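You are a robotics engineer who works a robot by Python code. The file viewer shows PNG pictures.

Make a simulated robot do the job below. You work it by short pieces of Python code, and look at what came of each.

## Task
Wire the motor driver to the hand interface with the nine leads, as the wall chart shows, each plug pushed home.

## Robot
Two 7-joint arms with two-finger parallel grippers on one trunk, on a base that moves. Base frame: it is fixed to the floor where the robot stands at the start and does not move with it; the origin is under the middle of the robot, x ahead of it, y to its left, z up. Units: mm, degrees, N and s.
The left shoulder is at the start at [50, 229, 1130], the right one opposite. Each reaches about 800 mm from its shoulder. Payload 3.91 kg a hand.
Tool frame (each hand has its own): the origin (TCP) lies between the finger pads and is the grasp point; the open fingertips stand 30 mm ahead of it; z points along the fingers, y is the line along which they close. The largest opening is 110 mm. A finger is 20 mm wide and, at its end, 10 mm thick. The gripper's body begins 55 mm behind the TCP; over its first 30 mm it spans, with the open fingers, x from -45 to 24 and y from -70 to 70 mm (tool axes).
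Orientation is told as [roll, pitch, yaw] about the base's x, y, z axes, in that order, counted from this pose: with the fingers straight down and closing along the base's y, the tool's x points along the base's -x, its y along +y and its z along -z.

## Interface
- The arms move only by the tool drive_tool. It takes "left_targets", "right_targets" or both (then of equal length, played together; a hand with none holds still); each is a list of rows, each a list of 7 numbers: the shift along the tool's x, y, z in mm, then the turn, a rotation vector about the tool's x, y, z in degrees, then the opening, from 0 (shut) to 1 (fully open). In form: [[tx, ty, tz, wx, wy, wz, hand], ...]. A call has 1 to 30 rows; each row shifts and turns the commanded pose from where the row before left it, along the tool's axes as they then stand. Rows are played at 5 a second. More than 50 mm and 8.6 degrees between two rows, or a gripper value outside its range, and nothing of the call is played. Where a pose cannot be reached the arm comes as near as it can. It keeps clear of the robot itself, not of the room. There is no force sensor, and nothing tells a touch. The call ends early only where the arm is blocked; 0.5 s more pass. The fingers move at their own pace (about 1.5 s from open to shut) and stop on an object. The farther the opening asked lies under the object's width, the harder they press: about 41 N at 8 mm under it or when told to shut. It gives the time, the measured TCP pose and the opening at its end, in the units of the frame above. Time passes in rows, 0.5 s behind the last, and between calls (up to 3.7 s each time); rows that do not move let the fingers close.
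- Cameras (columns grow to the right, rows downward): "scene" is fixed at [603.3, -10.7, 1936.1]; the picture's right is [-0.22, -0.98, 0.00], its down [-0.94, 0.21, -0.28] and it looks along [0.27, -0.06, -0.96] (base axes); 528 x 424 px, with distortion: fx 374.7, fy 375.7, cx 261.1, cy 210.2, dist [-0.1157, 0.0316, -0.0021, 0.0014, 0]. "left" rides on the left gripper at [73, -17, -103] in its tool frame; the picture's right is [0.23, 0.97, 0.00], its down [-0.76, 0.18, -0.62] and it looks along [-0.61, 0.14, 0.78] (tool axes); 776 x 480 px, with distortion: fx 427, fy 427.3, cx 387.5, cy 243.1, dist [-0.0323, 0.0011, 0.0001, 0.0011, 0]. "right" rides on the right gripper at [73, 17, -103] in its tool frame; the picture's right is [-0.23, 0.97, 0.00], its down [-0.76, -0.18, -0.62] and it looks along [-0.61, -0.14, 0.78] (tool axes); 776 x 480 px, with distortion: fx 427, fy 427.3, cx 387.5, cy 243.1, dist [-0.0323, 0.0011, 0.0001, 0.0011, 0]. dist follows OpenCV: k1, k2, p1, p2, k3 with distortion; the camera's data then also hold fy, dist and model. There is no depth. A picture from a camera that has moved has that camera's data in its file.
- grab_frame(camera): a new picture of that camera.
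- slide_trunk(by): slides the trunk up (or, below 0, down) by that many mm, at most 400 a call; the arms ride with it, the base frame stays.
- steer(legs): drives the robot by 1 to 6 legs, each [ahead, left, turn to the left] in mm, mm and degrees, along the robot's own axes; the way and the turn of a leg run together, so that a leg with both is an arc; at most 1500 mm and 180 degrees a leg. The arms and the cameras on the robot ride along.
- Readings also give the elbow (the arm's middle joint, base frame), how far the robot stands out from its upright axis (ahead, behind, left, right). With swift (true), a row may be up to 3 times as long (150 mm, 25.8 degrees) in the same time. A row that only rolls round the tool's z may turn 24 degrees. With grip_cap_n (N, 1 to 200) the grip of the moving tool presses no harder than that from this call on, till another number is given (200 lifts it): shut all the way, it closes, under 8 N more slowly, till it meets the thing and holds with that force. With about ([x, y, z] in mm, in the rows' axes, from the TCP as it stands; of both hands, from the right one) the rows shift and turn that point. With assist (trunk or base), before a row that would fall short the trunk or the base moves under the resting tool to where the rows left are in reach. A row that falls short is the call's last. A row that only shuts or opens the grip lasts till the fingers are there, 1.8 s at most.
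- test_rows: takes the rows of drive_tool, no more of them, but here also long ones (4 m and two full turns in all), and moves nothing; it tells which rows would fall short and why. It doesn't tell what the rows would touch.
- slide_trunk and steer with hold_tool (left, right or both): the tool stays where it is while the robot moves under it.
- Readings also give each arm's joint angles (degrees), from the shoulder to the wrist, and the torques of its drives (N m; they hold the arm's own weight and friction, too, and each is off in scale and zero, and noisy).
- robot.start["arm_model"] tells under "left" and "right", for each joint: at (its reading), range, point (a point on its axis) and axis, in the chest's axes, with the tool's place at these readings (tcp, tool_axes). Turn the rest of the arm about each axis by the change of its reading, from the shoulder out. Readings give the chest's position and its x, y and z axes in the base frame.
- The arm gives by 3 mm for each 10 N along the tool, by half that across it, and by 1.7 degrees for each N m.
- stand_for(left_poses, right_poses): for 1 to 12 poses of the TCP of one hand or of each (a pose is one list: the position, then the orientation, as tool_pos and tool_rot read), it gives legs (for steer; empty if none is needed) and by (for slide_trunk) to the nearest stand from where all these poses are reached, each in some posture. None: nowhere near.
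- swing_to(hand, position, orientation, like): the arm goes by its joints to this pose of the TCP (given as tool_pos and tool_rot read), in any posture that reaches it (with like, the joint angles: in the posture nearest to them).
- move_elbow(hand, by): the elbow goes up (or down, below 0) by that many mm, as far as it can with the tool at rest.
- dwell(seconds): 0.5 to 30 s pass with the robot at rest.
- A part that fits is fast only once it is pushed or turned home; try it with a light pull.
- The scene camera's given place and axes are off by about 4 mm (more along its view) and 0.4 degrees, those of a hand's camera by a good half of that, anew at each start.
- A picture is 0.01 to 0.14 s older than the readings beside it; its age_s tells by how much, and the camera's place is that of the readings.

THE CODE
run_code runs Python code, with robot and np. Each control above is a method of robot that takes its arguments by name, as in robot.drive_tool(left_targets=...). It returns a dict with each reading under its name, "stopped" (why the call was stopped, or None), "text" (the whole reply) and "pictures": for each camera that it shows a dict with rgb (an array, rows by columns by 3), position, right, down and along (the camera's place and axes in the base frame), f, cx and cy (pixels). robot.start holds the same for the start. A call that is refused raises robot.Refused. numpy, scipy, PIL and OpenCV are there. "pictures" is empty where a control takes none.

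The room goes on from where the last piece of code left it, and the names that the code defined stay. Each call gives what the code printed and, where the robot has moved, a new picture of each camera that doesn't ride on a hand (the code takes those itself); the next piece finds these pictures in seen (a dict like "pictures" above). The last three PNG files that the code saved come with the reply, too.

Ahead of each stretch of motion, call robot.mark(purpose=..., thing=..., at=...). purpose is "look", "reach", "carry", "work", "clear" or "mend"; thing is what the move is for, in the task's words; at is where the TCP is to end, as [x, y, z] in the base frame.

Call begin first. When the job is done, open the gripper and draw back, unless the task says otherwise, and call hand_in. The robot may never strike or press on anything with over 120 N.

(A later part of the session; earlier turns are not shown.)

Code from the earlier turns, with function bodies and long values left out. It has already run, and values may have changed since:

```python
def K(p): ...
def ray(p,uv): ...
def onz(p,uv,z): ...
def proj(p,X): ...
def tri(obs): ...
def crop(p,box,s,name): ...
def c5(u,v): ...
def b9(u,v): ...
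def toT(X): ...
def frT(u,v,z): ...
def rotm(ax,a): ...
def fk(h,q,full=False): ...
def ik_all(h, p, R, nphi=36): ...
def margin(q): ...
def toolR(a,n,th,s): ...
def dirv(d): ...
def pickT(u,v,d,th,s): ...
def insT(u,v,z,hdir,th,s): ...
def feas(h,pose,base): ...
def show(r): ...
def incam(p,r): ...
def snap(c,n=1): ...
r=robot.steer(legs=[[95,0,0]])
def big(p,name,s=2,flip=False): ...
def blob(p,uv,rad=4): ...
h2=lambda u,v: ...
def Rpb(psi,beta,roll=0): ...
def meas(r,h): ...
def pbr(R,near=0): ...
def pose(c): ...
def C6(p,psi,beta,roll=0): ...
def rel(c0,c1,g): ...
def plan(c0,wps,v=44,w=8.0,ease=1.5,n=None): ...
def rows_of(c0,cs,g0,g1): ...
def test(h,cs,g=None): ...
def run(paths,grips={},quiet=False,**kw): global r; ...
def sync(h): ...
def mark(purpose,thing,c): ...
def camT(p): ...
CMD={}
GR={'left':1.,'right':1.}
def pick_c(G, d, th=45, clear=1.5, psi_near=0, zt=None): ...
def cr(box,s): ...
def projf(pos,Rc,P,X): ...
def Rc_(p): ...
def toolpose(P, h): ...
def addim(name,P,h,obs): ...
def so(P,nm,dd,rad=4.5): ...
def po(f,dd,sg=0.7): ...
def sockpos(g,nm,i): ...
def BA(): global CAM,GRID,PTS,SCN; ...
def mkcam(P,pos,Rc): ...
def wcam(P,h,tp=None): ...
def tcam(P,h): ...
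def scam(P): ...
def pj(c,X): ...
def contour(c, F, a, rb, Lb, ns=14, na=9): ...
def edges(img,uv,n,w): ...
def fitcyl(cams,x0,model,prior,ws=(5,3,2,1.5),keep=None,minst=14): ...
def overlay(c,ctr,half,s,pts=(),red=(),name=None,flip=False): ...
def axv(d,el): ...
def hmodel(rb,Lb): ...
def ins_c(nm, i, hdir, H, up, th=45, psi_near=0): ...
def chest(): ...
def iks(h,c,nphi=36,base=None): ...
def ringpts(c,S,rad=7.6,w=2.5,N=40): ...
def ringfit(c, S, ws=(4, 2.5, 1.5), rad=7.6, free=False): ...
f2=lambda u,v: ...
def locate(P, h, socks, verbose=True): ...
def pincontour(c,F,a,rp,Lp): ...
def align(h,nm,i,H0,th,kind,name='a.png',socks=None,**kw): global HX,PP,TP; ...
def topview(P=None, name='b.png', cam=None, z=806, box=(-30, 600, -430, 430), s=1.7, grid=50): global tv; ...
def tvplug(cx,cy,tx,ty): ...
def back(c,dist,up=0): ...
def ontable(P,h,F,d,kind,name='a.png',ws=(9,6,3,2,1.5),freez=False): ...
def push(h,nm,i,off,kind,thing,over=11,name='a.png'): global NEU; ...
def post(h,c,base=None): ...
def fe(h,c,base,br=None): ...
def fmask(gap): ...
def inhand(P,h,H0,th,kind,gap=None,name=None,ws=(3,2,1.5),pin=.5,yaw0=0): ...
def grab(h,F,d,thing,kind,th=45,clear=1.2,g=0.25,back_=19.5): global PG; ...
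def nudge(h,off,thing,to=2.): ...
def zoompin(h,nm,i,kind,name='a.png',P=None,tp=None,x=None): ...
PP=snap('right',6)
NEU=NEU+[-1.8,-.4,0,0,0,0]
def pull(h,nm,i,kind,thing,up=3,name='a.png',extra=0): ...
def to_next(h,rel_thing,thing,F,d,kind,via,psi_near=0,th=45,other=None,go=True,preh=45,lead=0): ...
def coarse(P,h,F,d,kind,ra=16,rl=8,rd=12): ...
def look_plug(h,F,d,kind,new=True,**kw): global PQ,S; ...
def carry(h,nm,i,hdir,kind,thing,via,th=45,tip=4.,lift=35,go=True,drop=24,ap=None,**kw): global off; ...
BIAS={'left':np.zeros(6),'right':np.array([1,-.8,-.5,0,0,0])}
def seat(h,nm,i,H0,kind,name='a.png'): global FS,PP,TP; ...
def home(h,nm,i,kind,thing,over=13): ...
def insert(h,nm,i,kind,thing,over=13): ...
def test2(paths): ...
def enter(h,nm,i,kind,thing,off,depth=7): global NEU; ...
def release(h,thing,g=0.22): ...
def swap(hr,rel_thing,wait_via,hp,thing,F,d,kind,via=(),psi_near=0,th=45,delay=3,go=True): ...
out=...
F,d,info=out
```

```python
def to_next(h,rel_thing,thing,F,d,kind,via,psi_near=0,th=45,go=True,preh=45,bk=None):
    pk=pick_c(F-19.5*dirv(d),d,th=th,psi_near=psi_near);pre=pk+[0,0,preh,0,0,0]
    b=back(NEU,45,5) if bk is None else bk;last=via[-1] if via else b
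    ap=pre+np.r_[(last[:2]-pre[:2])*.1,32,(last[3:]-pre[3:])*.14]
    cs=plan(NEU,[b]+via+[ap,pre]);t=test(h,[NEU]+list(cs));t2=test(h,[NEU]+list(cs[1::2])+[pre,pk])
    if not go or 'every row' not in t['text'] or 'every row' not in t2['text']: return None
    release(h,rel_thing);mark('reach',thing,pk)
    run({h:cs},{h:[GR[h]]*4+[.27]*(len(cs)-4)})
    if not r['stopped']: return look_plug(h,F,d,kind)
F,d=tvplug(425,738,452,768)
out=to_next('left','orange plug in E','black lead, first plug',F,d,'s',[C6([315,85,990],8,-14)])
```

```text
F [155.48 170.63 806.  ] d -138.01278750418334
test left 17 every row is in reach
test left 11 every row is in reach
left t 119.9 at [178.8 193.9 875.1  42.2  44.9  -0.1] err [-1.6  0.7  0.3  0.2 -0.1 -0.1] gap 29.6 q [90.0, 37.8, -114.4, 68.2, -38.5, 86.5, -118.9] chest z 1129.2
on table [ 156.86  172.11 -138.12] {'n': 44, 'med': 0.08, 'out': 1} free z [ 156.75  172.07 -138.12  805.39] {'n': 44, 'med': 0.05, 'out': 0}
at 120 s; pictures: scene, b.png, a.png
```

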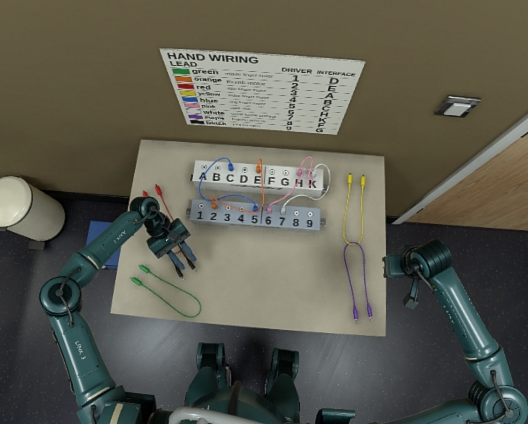

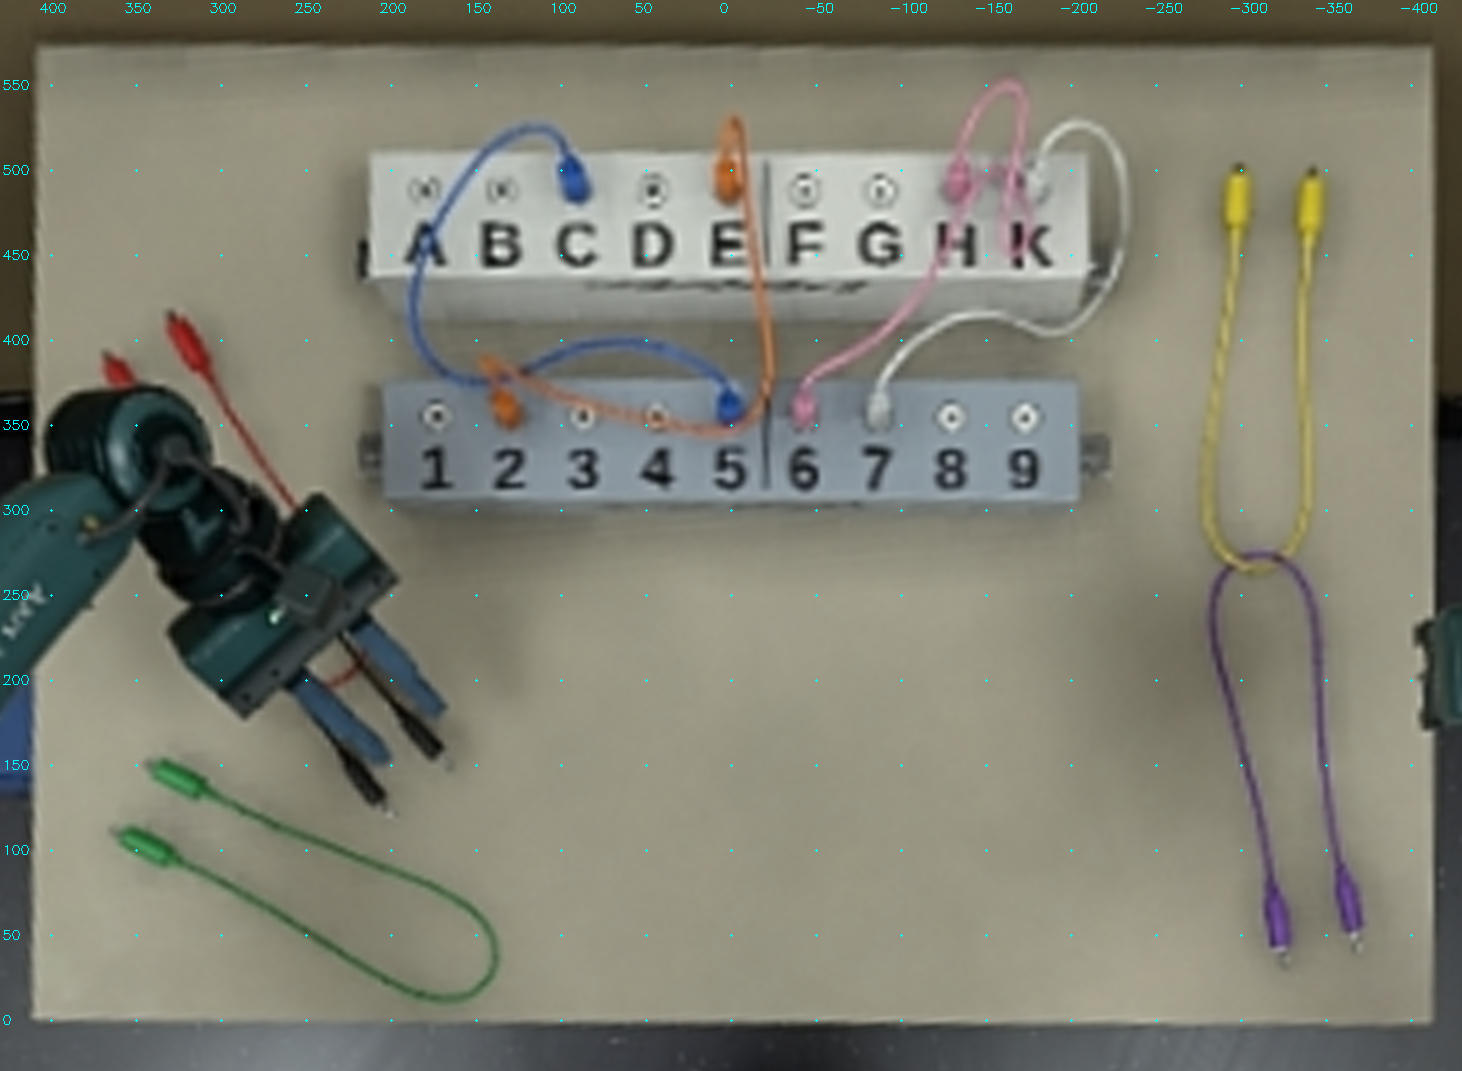

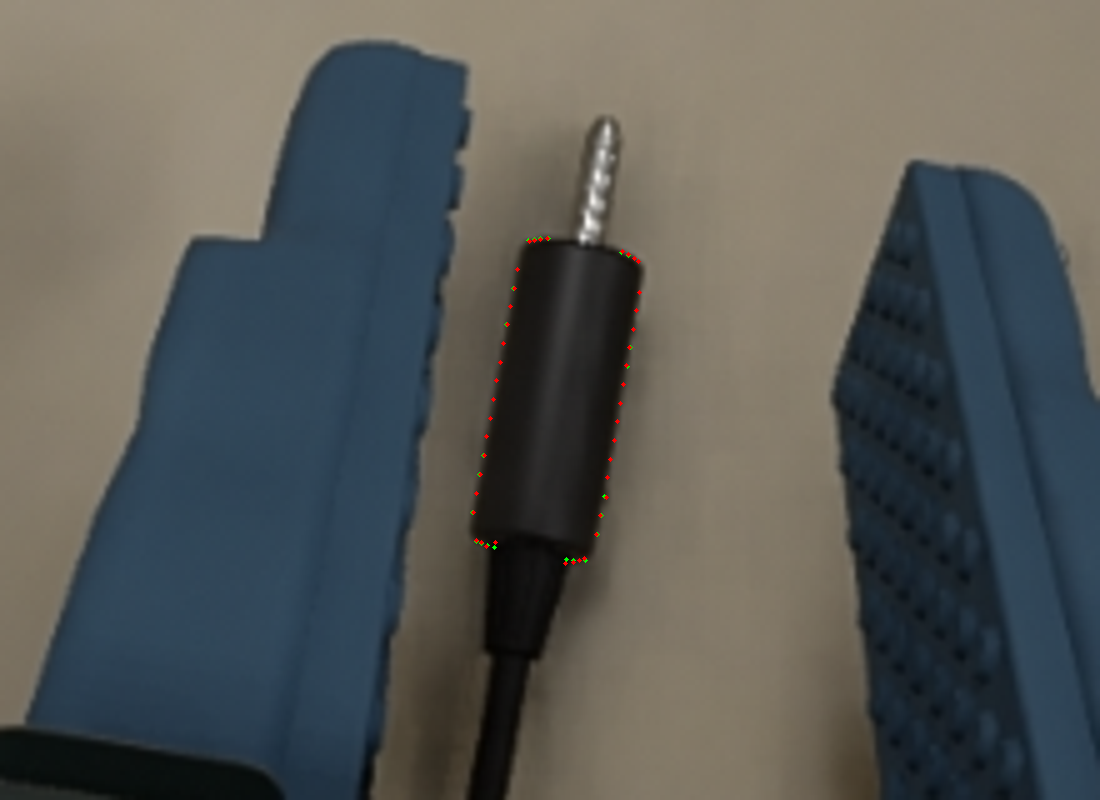

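```python
import inspect
S=snap('scene',3);_=topview(S)
P=snap('left',2);big(P,'a.png',2)
print(CMD,GR,out[0],out[1])
print({k:v for k,v in r.items() if k not in('pictures','text')})
```

```text
{'left': array([180.48, 193.14, 874.78,  41.99,  45.  ,   0.  ]), 'right': array([ 160., -370., 1035.,    4.,    0.,    0.])} {'left': 0.27, 'right': 0.27} [156.86 172.11 805.85] -138.11870326024956
{'stopped': None, 'time': 119.9, 'left_tool_pos': [817.1, 170.6, 875.1], 'left_tool_rot': [-0.1, 44.9, 24.9], 'left_finger_gap': 29.6, 'left_joint angles': [90.0, 37.8, -114.4, 68.2, -38.5, 86.5, -118.9], 'left_joint torques': [15.37, 0.38, 5.41, 2.75, 0.5, 0.59, -0.23], 'left_elbow': [733.0, 415.4, 1120.7], 'right_tool_pos': [633.0, -360.7, 1035.3], 'right_tool_rot': [-0.2, -0.2, -13.6], 'right_finger_gap': 30.0, 'right_joint angles': [122.1, 64.9, -114.2, 98.1, -76.5, 93.2, -153.4], 'right_joint torques': [9.68, -5.8, 5.83, -1.57, -0.03, -0.05, 0.01], 'right_elbow': [337.9, -408.2, 1203.7], "left joints allow a turn about the tool's z of": [60.0, -300.0], 'trunk travel left (down, up)': [-350.0, 153.0], 'robot x, y, heading': [317.7, 123.8, -17.6], 'stands out': [611.0, 295.0, 475.0, 569.0], 'chest position': [318.0, 122.8, 1129.2], 'chest axes': [[0.9526, -0.3042, 0.0], [0.3042, 0.9526, -0.0002], [0.0, 0.0002, 1.0]]}
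at 120 s; pictures: b.png, a.png
```

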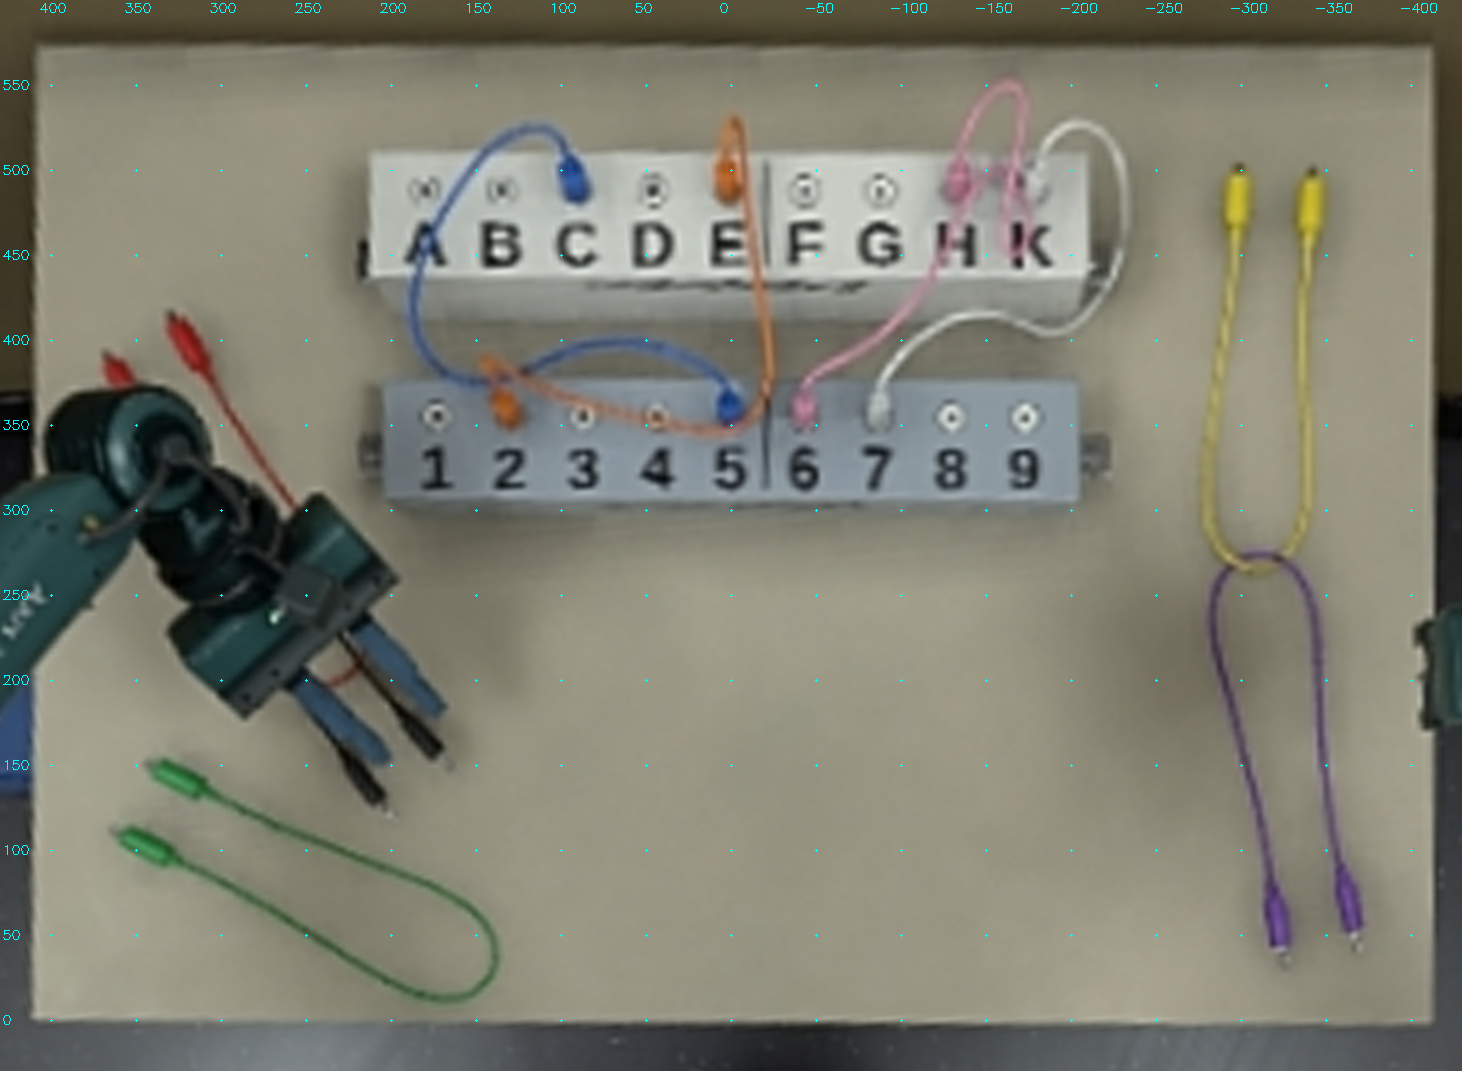

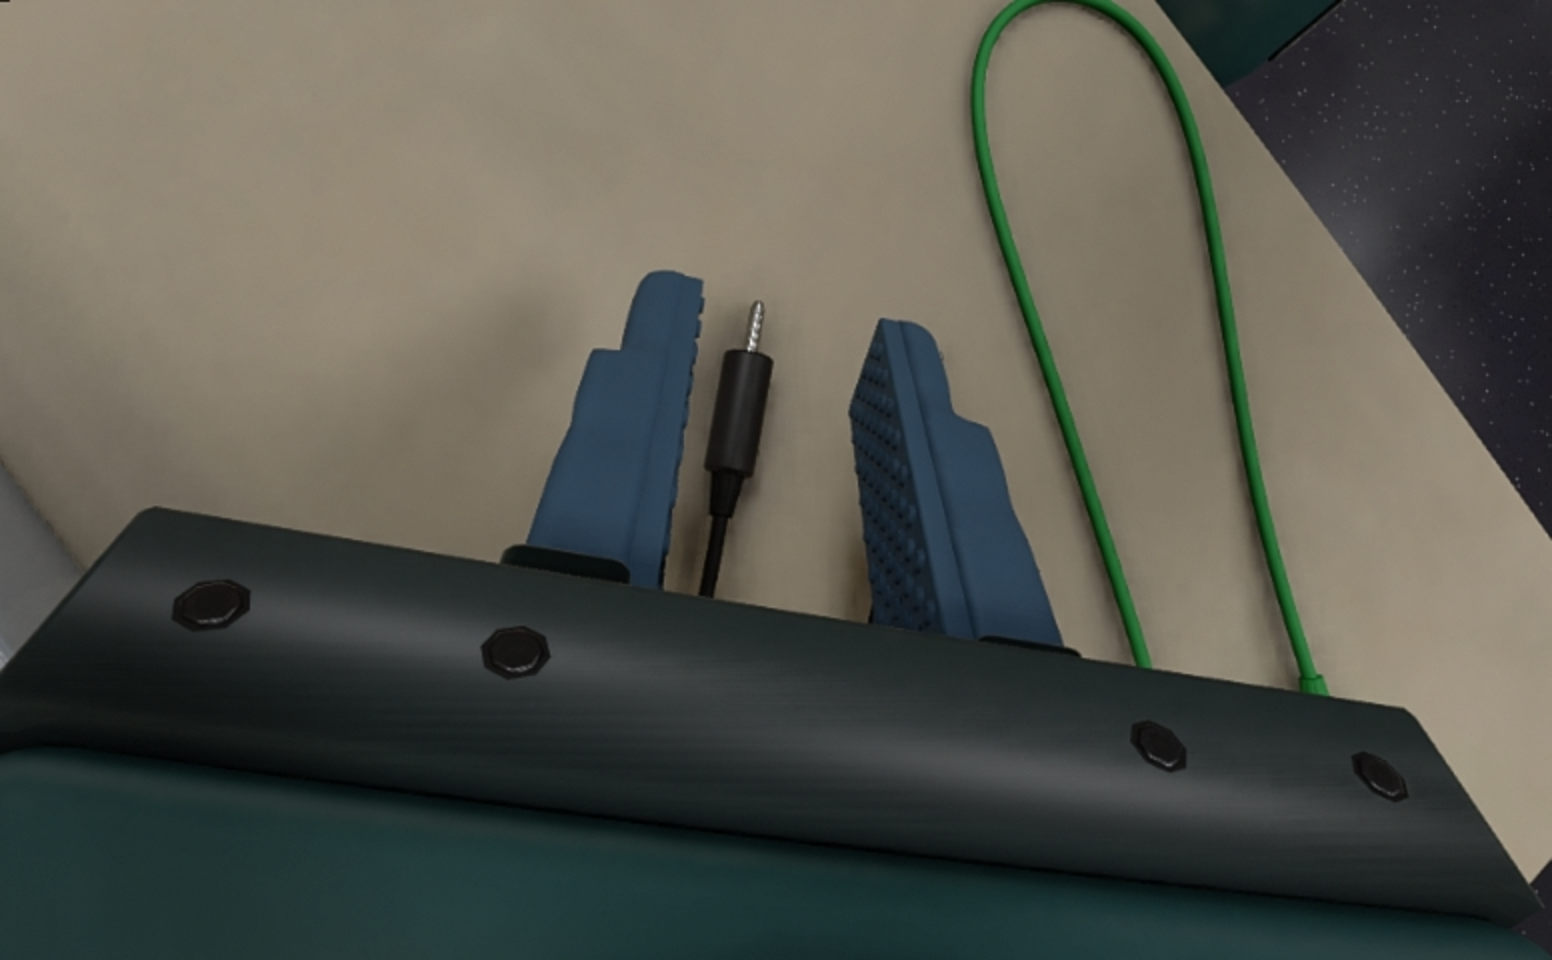

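```python
F,d,info=out
H=grab('left',F,d,'black lead, first plug','s',clear=1.0,g=.23)
print(H,CMD['left'],r['left_finger_gap'])
via=[C6([190,50,905],15,10),C6([255,-115,925],-22,-32)]
carry('left','D',8,152,'s','black lead to driver socket 9',via,go=False)
```

```text
left t 121.7 at [179.8 195.6 828.2  41.8  44.8   0.1] err [-2.1  1.  -1.1 -0.1 -0.2  0.1] gap 10.1 q [84.0, 35.0, -114.0, 62.4, -39.9, 85.2, -123.3] chest z 1129.2
H0 [ 7.3   0.   39.63] a,n 33.18546129433992 -22.858146064984886
in hand [ 7.04  0.   39.37 45.   -0.14] shift [-0.37  0.   -0.14] free depth [-0.54 -0.12 -0.31  0.43] n 16 med 0.12
[ 7.04  0.   39.37] [181.91 194.57 829.28  41.88  45.     0.  ] 10.1
test left 19 every row is in reach
at 122 s; pictures: scene, b.png
```

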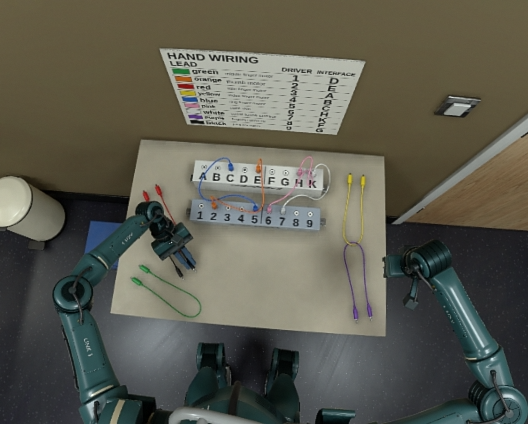

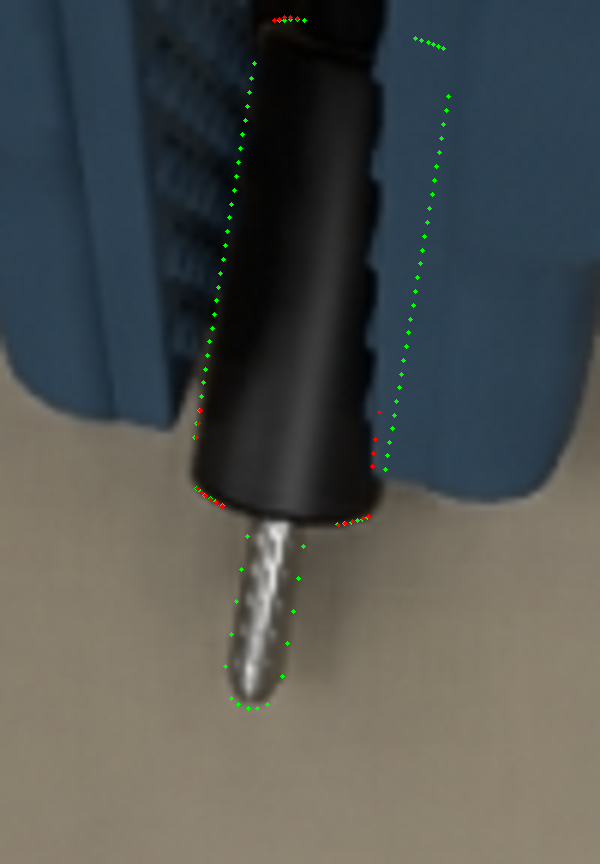

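```python
carry('left','D',8,152,'s','black lead to driver socket 9',via)
```

```text
test left 19 every row is in reach
left t 126.1 at [ 324.1 -158.1  890.   -28.   -45.     0.1] err [-0.7  0.1 -1.3  0.   0.   0.1] gap 10.1 q [93.2, -11.2, -119.4, 57.8, -114.8, 36.8, -114.1] chest z 1129.0
rings [(('D', 7), 0.18), (('D', 8), 0.17)] corr [ 0.4   1.05  0.7  -0.01 -0.02  0.02] sd [0.27 0.11 0.15] res 0.05
in hand [ 7.02 -0.11 39.34 45.   -0.27] shift [-0.04 -0.11 -0.27] free depth [-0.1  -0.12 -0.23  0.13] n 32 med 0.14
tip-socket [-0.98  0.49  3.34] face height 17.54 axis [-0. -0. -1.] tool-cmd [-1.    0.77 -1.02] [ 0.04 -0.07  0.11] torq [16.92, 1.03, 4.94, 1.25, -0.43, -0.04, -0.31]
at 126 s; pictures: scene, a.png, b.png
```

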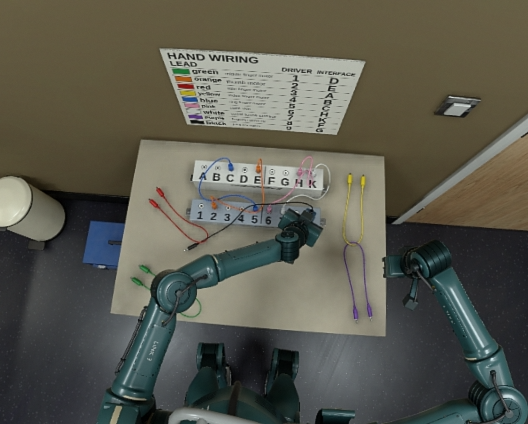

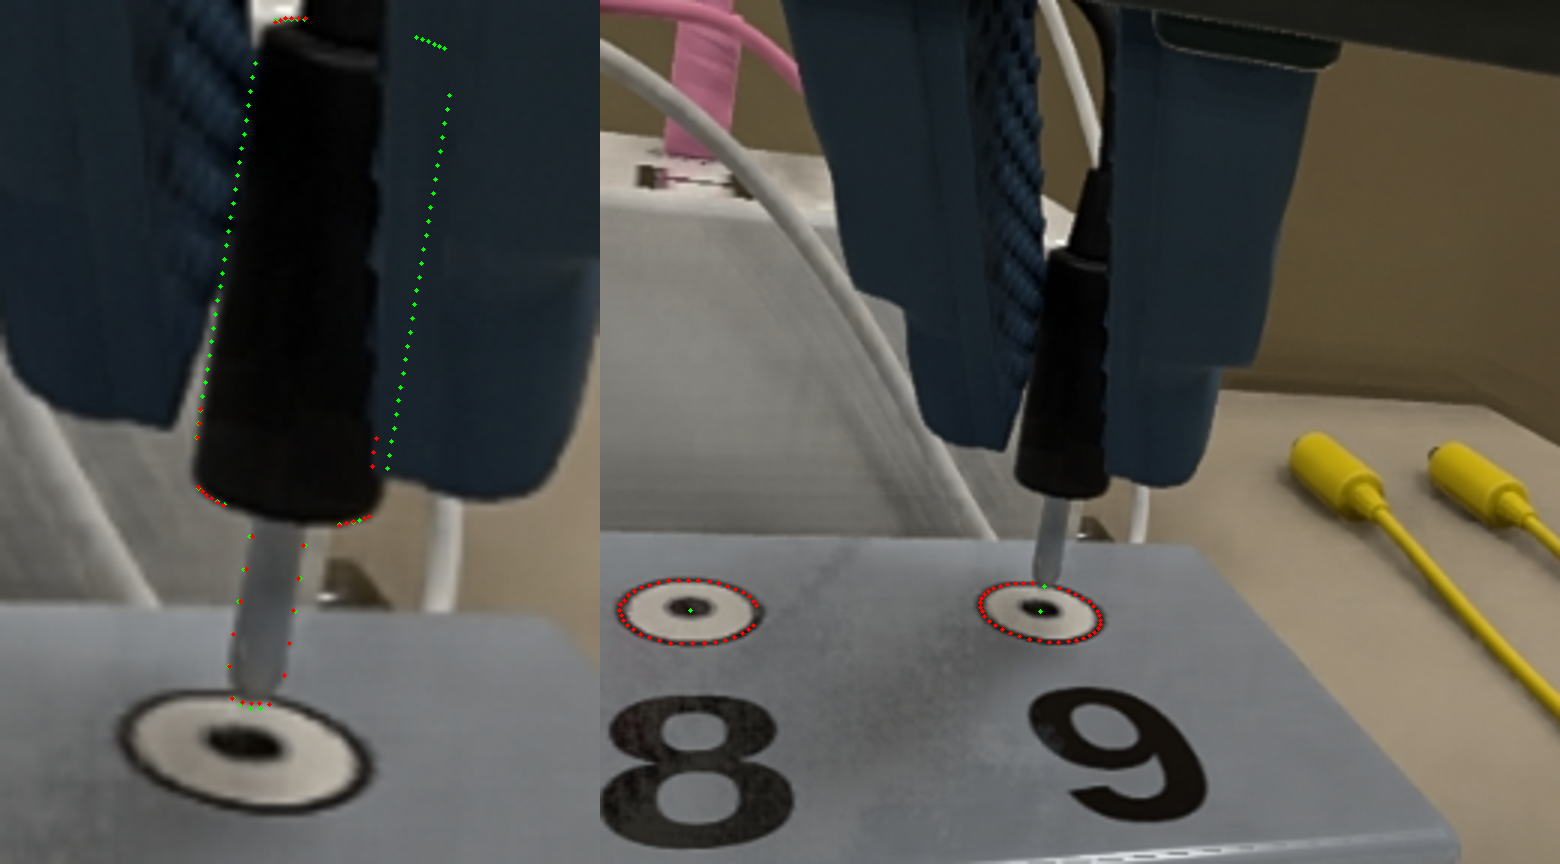

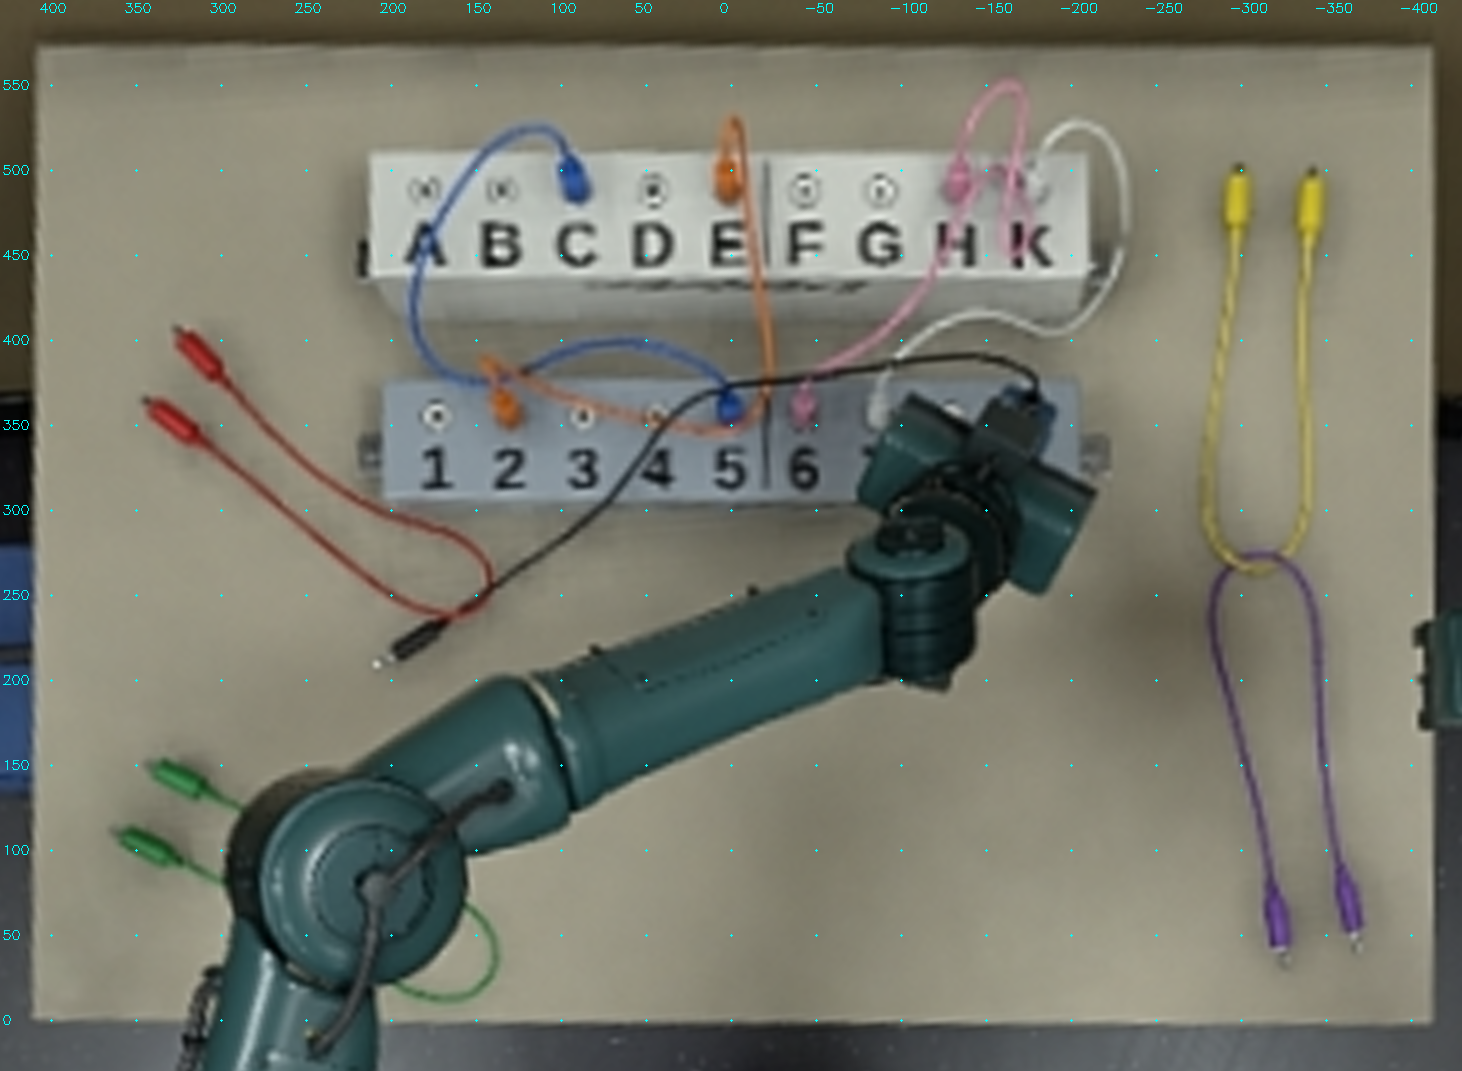

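```python
print(insert('left','D',8,'s','black plug in driver socket 9'))
```

```text
left t 127.2 at [ 326.1 -158.9  882.2  -28.   -45.1   -0.1] err [ 0.1 -0.1  1.2  0.  -0.1 -0.1] gap 10.1 q [91.9, -11.8, -119.8, 56.1, -115.0, 35.9, -114.5] chest z 1129.1
rings [(('D', 7), 0.18)] corr [ 0.34  0.79  0.66  0.02 -0.01  0.  ] sd [0.59 0.11 0.29] res 0.02
face-socket (if no slip) [ 0.94 -0.54  9.73] tool-cmd [-0.31  0.53  1.49] torq [14.89, 0.67, 3.9, 0.58, -0.46, 0.19, -0.31]
pin at surface [ 0.93 -0.6   0.35]
depth 4.474307031846092
left t 128.5 at [ 324.8 -159.4  870.5  -28.2  -46.4   -0. ] err [-1.2 -0.6  9.7 -0.2 -1.4 -0. ] gap 10.2 q [89.1, -11.4, -118.1, 55.4, -120.3, 35.9, -112.9] chest z 1129.1
rings [(('D', 7), 0.17)] corr [ 0.42  0.94  1.35  0.03 -0.01  0.  ] sd [0.64 0.1  0.25] res 0.03
face-socket (if no slip) [ 1.12 -0.66 -0.43] tool-cmd [-0.79  0.72 11.01] torq [5.54, 1.16, -0.45, 3.63, 0.72, 0.88, -0.24]
left t 129.7 at [ 325.3 -158.6  872.9  -28.   -44.8   -0.1] err [-0.8  0.2 -3.9  0.   0.2 -0.1] gap 10.1 q [89.7, -11.4, -117.5, 55.3, -117.2, 37.0, -115.7] chest z 1128.0
rings [(('D', 7), 0.17)] corr [ 0.05  0.81 -0.01  0.01 -0.    0.01] sd [0.56 0.09 0.24] res 0.02
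face-socket (if no slip) [ 0.72 -0.4  -0.34] tool-cmd [-0.39  0.55 -4.26] torq [20.69, 0.08, 6.59, 0.56, -0.9, -0.2, -0.31]
True
at 130 s; pictures: scene, a.png, c.png, b.png
```

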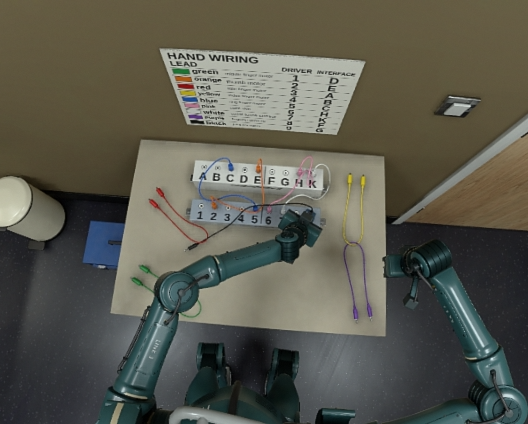

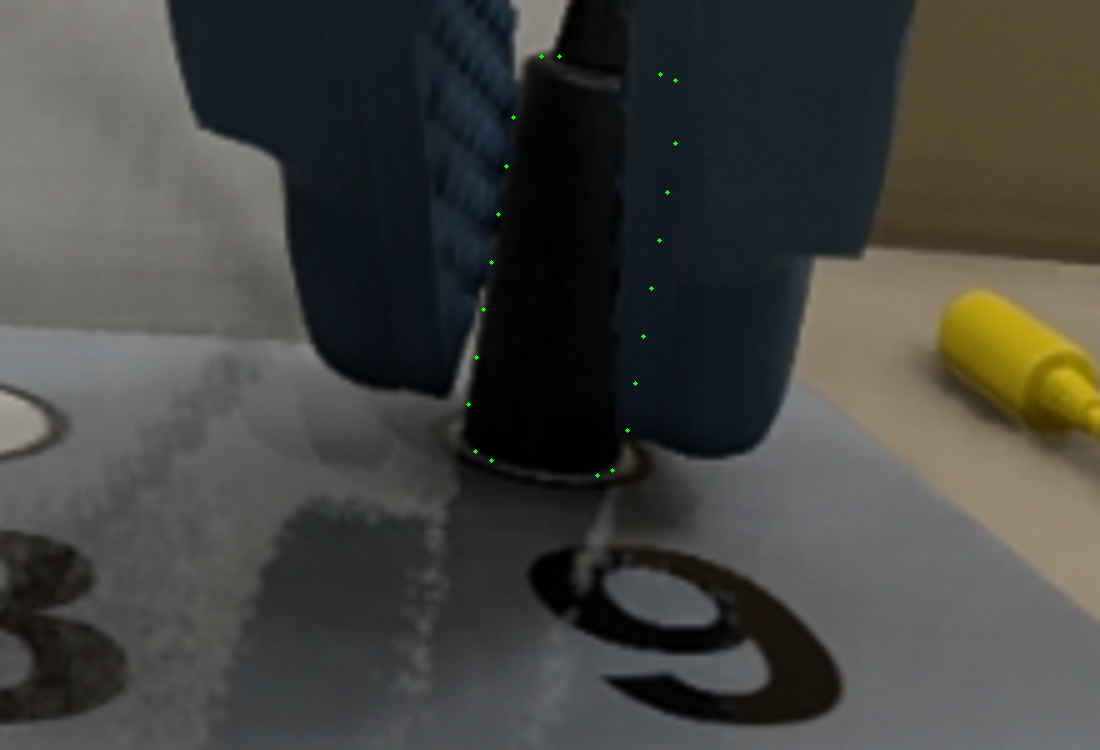

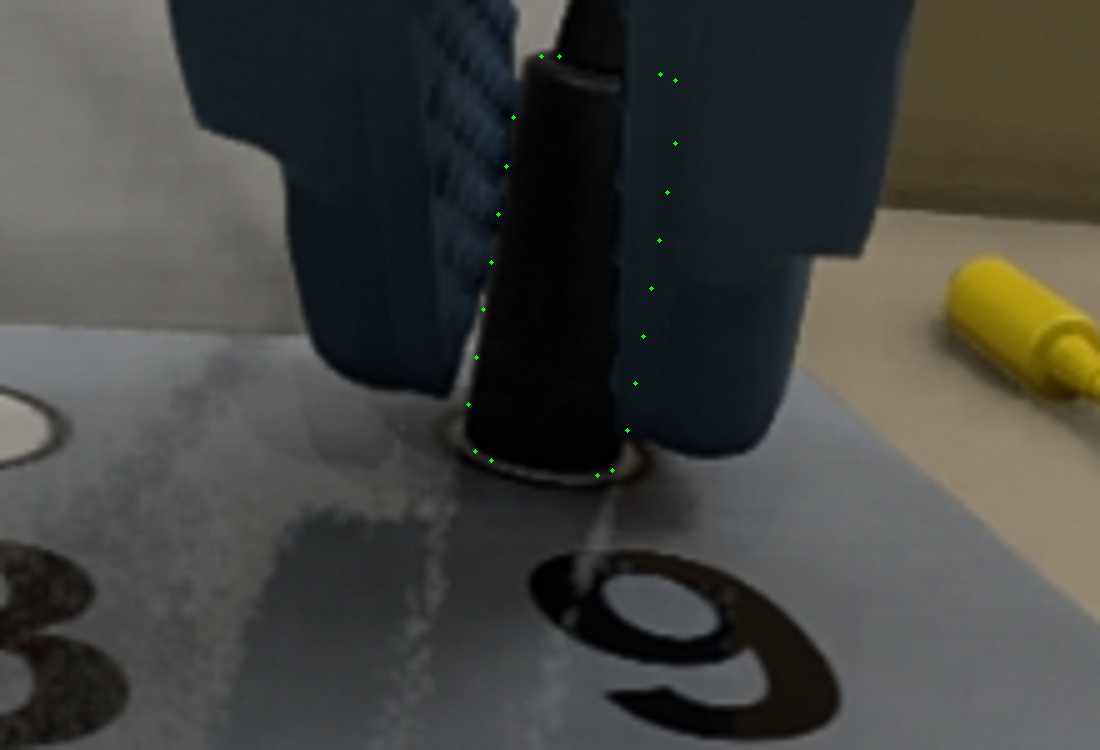

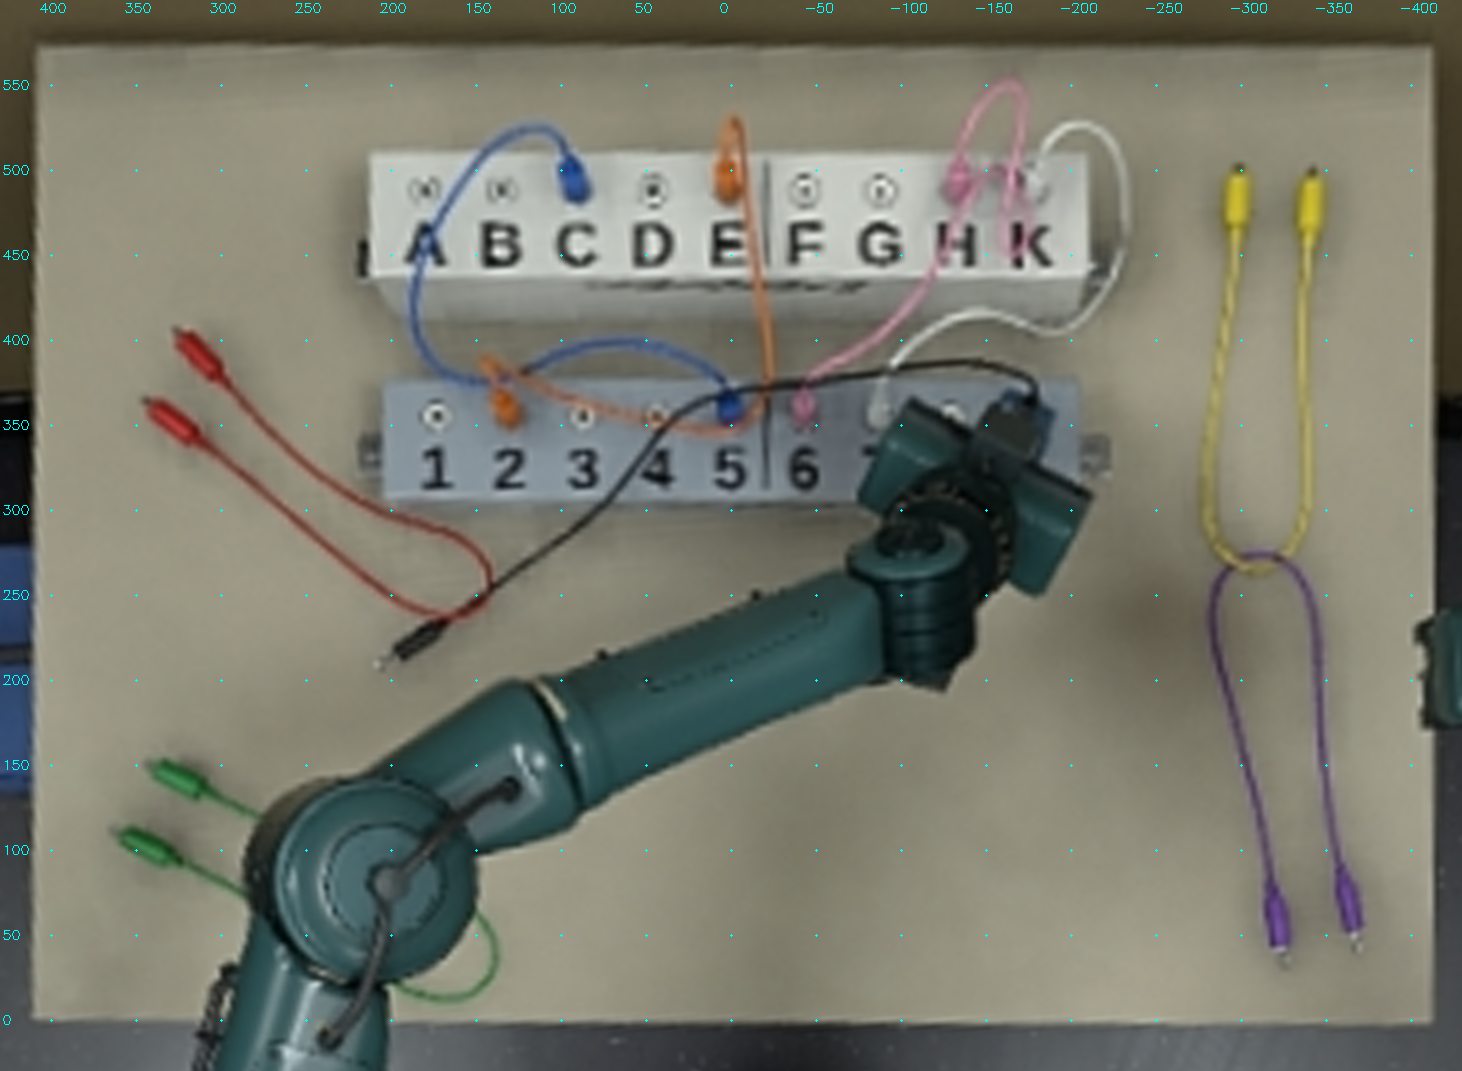

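```python
print([j['range'] for j in robot.start['arm_model']['left']['joints']] if 'joints' in robot.start['arm_model']['left'] else robot.start['arm_model']['left'])
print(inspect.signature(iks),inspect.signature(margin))
S=snap('scene',6);_=topview(S,name='b.png',box=(150,430,-20,380),s=3.6,grid=20)
Ro=tvplug(175,421,146,402);Ri=tvplug(198,354,177,331);Bo=tvplug(419,640,381,664);G1=tvplug(178,779,150,767);G2=tvplug(143,845,114,831)
for n,x in dict(Ro=Ro,Ri=Ri,Bo=Bo,G1=G1,G2=G2).items():
    F,d=x;c=pick_c(F-19.5*dirv(d),d);print(n,F,d,c,'\n  left   ',post('left',c))
F,d=Bo;print('Bo right',post('right',pick_c(F-19.5*dirv(d),d)))
for nm,i in [('D',2),('I',0),('D',0),('I',3)]:
    for hd in(110,130,150,170,190):
        print(nm,i,hd,post('left',ins_c(nm,i,hd,H,10)))
```

```text
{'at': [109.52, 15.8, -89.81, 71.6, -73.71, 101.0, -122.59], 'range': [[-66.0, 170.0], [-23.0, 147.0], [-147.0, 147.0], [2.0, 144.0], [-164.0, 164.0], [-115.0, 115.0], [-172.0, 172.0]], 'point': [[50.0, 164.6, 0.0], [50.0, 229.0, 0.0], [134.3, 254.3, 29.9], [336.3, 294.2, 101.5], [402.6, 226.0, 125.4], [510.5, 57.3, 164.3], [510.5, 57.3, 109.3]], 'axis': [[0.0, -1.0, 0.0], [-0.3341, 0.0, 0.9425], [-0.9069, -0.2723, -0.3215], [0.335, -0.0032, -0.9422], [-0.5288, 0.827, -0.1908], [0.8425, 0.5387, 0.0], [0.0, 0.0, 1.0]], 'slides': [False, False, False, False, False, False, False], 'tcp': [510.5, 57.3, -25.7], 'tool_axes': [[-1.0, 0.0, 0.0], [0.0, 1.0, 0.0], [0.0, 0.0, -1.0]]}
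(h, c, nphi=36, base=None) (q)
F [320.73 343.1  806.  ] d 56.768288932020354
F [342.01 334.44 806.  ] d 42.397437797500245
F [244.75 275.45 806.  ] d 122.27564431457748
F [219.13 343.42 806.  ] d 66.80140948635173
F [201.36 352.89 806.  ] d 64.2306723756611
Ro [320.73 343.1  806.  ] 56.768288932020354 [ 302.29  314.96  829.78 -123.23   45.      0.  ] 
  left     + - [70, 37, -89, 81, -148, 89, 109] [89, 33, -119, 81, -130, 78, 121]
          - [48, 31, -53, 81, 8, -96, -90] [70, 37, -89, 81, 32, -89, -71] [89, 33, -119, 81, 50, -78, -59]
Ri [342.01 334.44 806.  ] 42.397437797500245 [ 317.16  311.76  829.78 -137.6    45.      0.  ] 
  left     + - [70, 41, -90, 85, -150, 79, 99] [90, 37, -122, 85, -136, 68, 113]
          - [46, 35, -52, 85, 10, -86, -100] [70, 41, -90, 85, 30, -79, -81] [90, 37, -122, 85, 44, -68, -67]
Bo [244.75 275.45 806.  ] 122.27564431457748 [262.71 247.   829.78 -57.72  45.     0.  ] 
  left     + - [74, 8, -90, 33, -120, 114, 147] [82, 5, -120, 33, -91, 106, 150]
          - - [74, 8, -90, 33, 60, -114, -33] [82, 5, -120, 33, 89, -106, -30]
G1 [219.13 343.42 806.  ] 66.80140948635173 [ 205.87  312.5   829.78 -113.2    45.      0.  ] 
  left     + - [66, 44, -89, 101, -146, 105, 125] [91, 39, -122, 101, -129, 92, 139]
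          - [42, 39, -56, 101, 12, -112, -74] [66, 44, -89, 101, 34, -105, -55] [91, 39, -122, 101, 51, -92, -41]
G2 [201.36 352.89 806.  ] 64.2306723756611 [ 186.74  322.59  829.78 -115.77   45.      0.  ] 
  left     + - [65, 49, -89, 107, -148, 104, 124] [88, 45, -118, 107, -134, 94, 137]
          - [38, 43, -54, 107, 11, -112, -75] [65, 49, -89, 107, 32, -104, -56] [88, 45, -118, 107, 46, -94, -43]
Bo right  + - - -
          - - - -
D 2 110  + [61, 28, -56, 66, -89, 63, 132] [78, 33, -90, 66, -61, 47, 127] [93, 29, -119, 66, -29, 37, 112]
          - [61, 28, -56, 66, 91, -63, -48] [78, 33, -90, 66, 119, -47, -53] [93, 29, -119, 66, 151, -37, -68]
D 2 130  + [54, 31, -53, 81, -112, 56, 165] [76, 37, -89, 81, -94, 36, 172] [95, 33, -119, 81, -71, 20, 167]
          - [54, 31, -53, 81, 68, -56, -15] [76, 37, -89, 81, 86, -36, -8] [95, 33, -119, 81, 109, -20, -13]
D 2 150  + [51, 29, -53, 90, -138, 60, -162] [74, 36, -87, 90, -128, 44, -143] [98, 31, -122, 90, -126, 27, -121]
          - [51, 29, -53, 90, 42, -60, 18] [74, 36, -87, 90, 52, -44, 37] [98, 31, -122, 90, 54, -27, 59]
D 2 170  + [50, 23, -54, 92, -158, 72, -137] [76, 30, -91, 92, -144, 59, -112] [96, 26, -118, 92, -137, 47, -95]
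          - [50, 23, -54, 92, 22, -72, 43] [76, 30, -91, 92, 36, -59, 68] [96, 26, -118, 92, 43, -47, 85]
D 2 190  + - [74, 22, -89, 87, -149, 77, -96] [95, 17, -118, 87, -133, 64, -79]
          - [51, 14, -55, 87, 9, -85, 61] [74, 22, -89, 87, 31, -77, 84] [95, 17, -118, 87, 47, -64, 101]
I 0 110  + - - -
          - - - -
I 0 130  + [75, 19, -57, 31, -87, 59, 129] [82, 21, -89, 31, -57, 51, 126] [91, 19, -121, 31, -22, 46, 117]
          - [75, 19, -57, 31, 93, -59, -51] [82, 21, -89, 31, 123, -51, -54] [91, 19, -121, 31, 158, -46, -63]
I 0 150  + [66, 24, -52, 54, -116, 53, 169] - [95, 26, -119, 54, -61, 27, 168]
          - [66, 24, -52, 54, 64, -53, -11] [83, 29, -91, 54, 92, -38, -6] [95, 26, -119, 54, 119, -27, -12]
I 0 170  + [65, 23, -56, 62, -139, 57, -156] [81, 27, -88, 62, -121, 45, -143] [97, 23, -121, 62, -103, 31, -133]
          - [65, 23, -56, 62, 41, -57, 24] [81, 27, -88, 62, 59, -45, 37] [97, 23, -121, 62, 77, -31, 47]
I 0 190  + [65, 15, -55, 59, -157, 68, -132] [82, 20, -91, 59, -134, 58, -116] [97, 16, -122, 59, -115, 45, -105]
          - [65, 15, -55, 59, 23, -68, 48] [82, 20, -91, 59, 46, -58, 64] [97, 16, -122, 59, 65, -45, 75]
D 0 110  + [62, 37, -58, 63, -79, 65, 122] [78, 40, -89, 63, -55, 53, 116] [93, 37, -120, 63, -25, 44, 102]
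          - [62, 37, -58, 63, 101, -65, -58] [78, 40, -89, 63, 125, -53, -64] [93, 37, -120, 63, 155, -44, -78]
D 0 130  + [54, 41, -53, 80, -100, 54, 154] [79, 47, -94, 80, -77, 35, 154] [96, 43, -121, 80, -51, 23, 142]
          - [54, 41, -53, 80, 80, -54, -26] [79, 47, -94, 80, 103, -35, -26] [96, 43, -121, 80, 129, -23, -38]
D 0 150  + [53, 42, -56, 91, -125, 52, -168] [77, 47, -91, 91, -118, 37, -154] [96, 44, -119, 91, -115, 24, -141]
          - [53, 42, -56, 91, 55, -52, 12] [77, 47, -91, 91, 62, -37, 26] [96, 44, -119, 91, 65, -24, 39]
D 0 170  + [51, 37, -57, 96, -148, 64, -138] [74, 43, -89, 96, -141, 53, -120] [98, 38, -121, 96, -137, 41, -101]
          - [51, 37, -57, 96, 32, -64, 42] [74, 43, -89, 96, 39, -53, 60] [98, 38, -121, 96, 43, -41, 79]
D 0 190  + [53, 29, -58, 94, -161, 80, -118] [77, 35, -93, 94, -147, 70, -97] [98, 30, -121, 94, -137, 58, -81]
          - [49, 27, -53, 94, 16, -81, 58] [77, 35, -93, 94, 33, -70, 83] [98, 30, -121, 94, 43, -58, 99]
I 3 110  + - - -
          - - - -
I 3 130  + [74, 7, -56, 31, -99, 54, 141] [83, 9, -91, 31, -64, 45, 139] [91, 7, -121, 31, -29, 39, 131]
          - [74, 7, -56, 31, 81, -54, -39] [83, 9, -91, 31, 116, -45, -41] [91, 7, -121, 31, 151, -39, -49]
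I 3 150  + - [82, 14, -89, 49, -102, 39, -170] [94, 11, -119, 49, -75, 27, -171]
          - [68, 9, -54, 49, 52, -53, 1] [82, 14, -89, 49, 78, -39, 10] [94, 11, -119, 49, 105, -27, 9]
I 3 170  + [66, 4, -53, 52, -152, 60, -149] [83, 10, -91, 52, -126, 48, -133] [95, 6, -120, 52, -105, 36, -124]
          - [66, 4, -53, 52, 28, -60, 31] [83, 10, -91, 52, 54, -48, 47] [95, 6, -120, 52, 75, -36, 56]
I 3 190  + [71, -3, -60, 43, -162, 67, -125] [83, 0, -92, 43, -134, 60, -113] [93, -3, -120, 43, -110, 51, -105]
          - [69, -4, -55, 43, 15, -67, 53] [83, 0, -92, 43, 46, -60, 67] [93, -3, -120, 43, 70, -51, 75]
at 130 s; pictures: b.png
```

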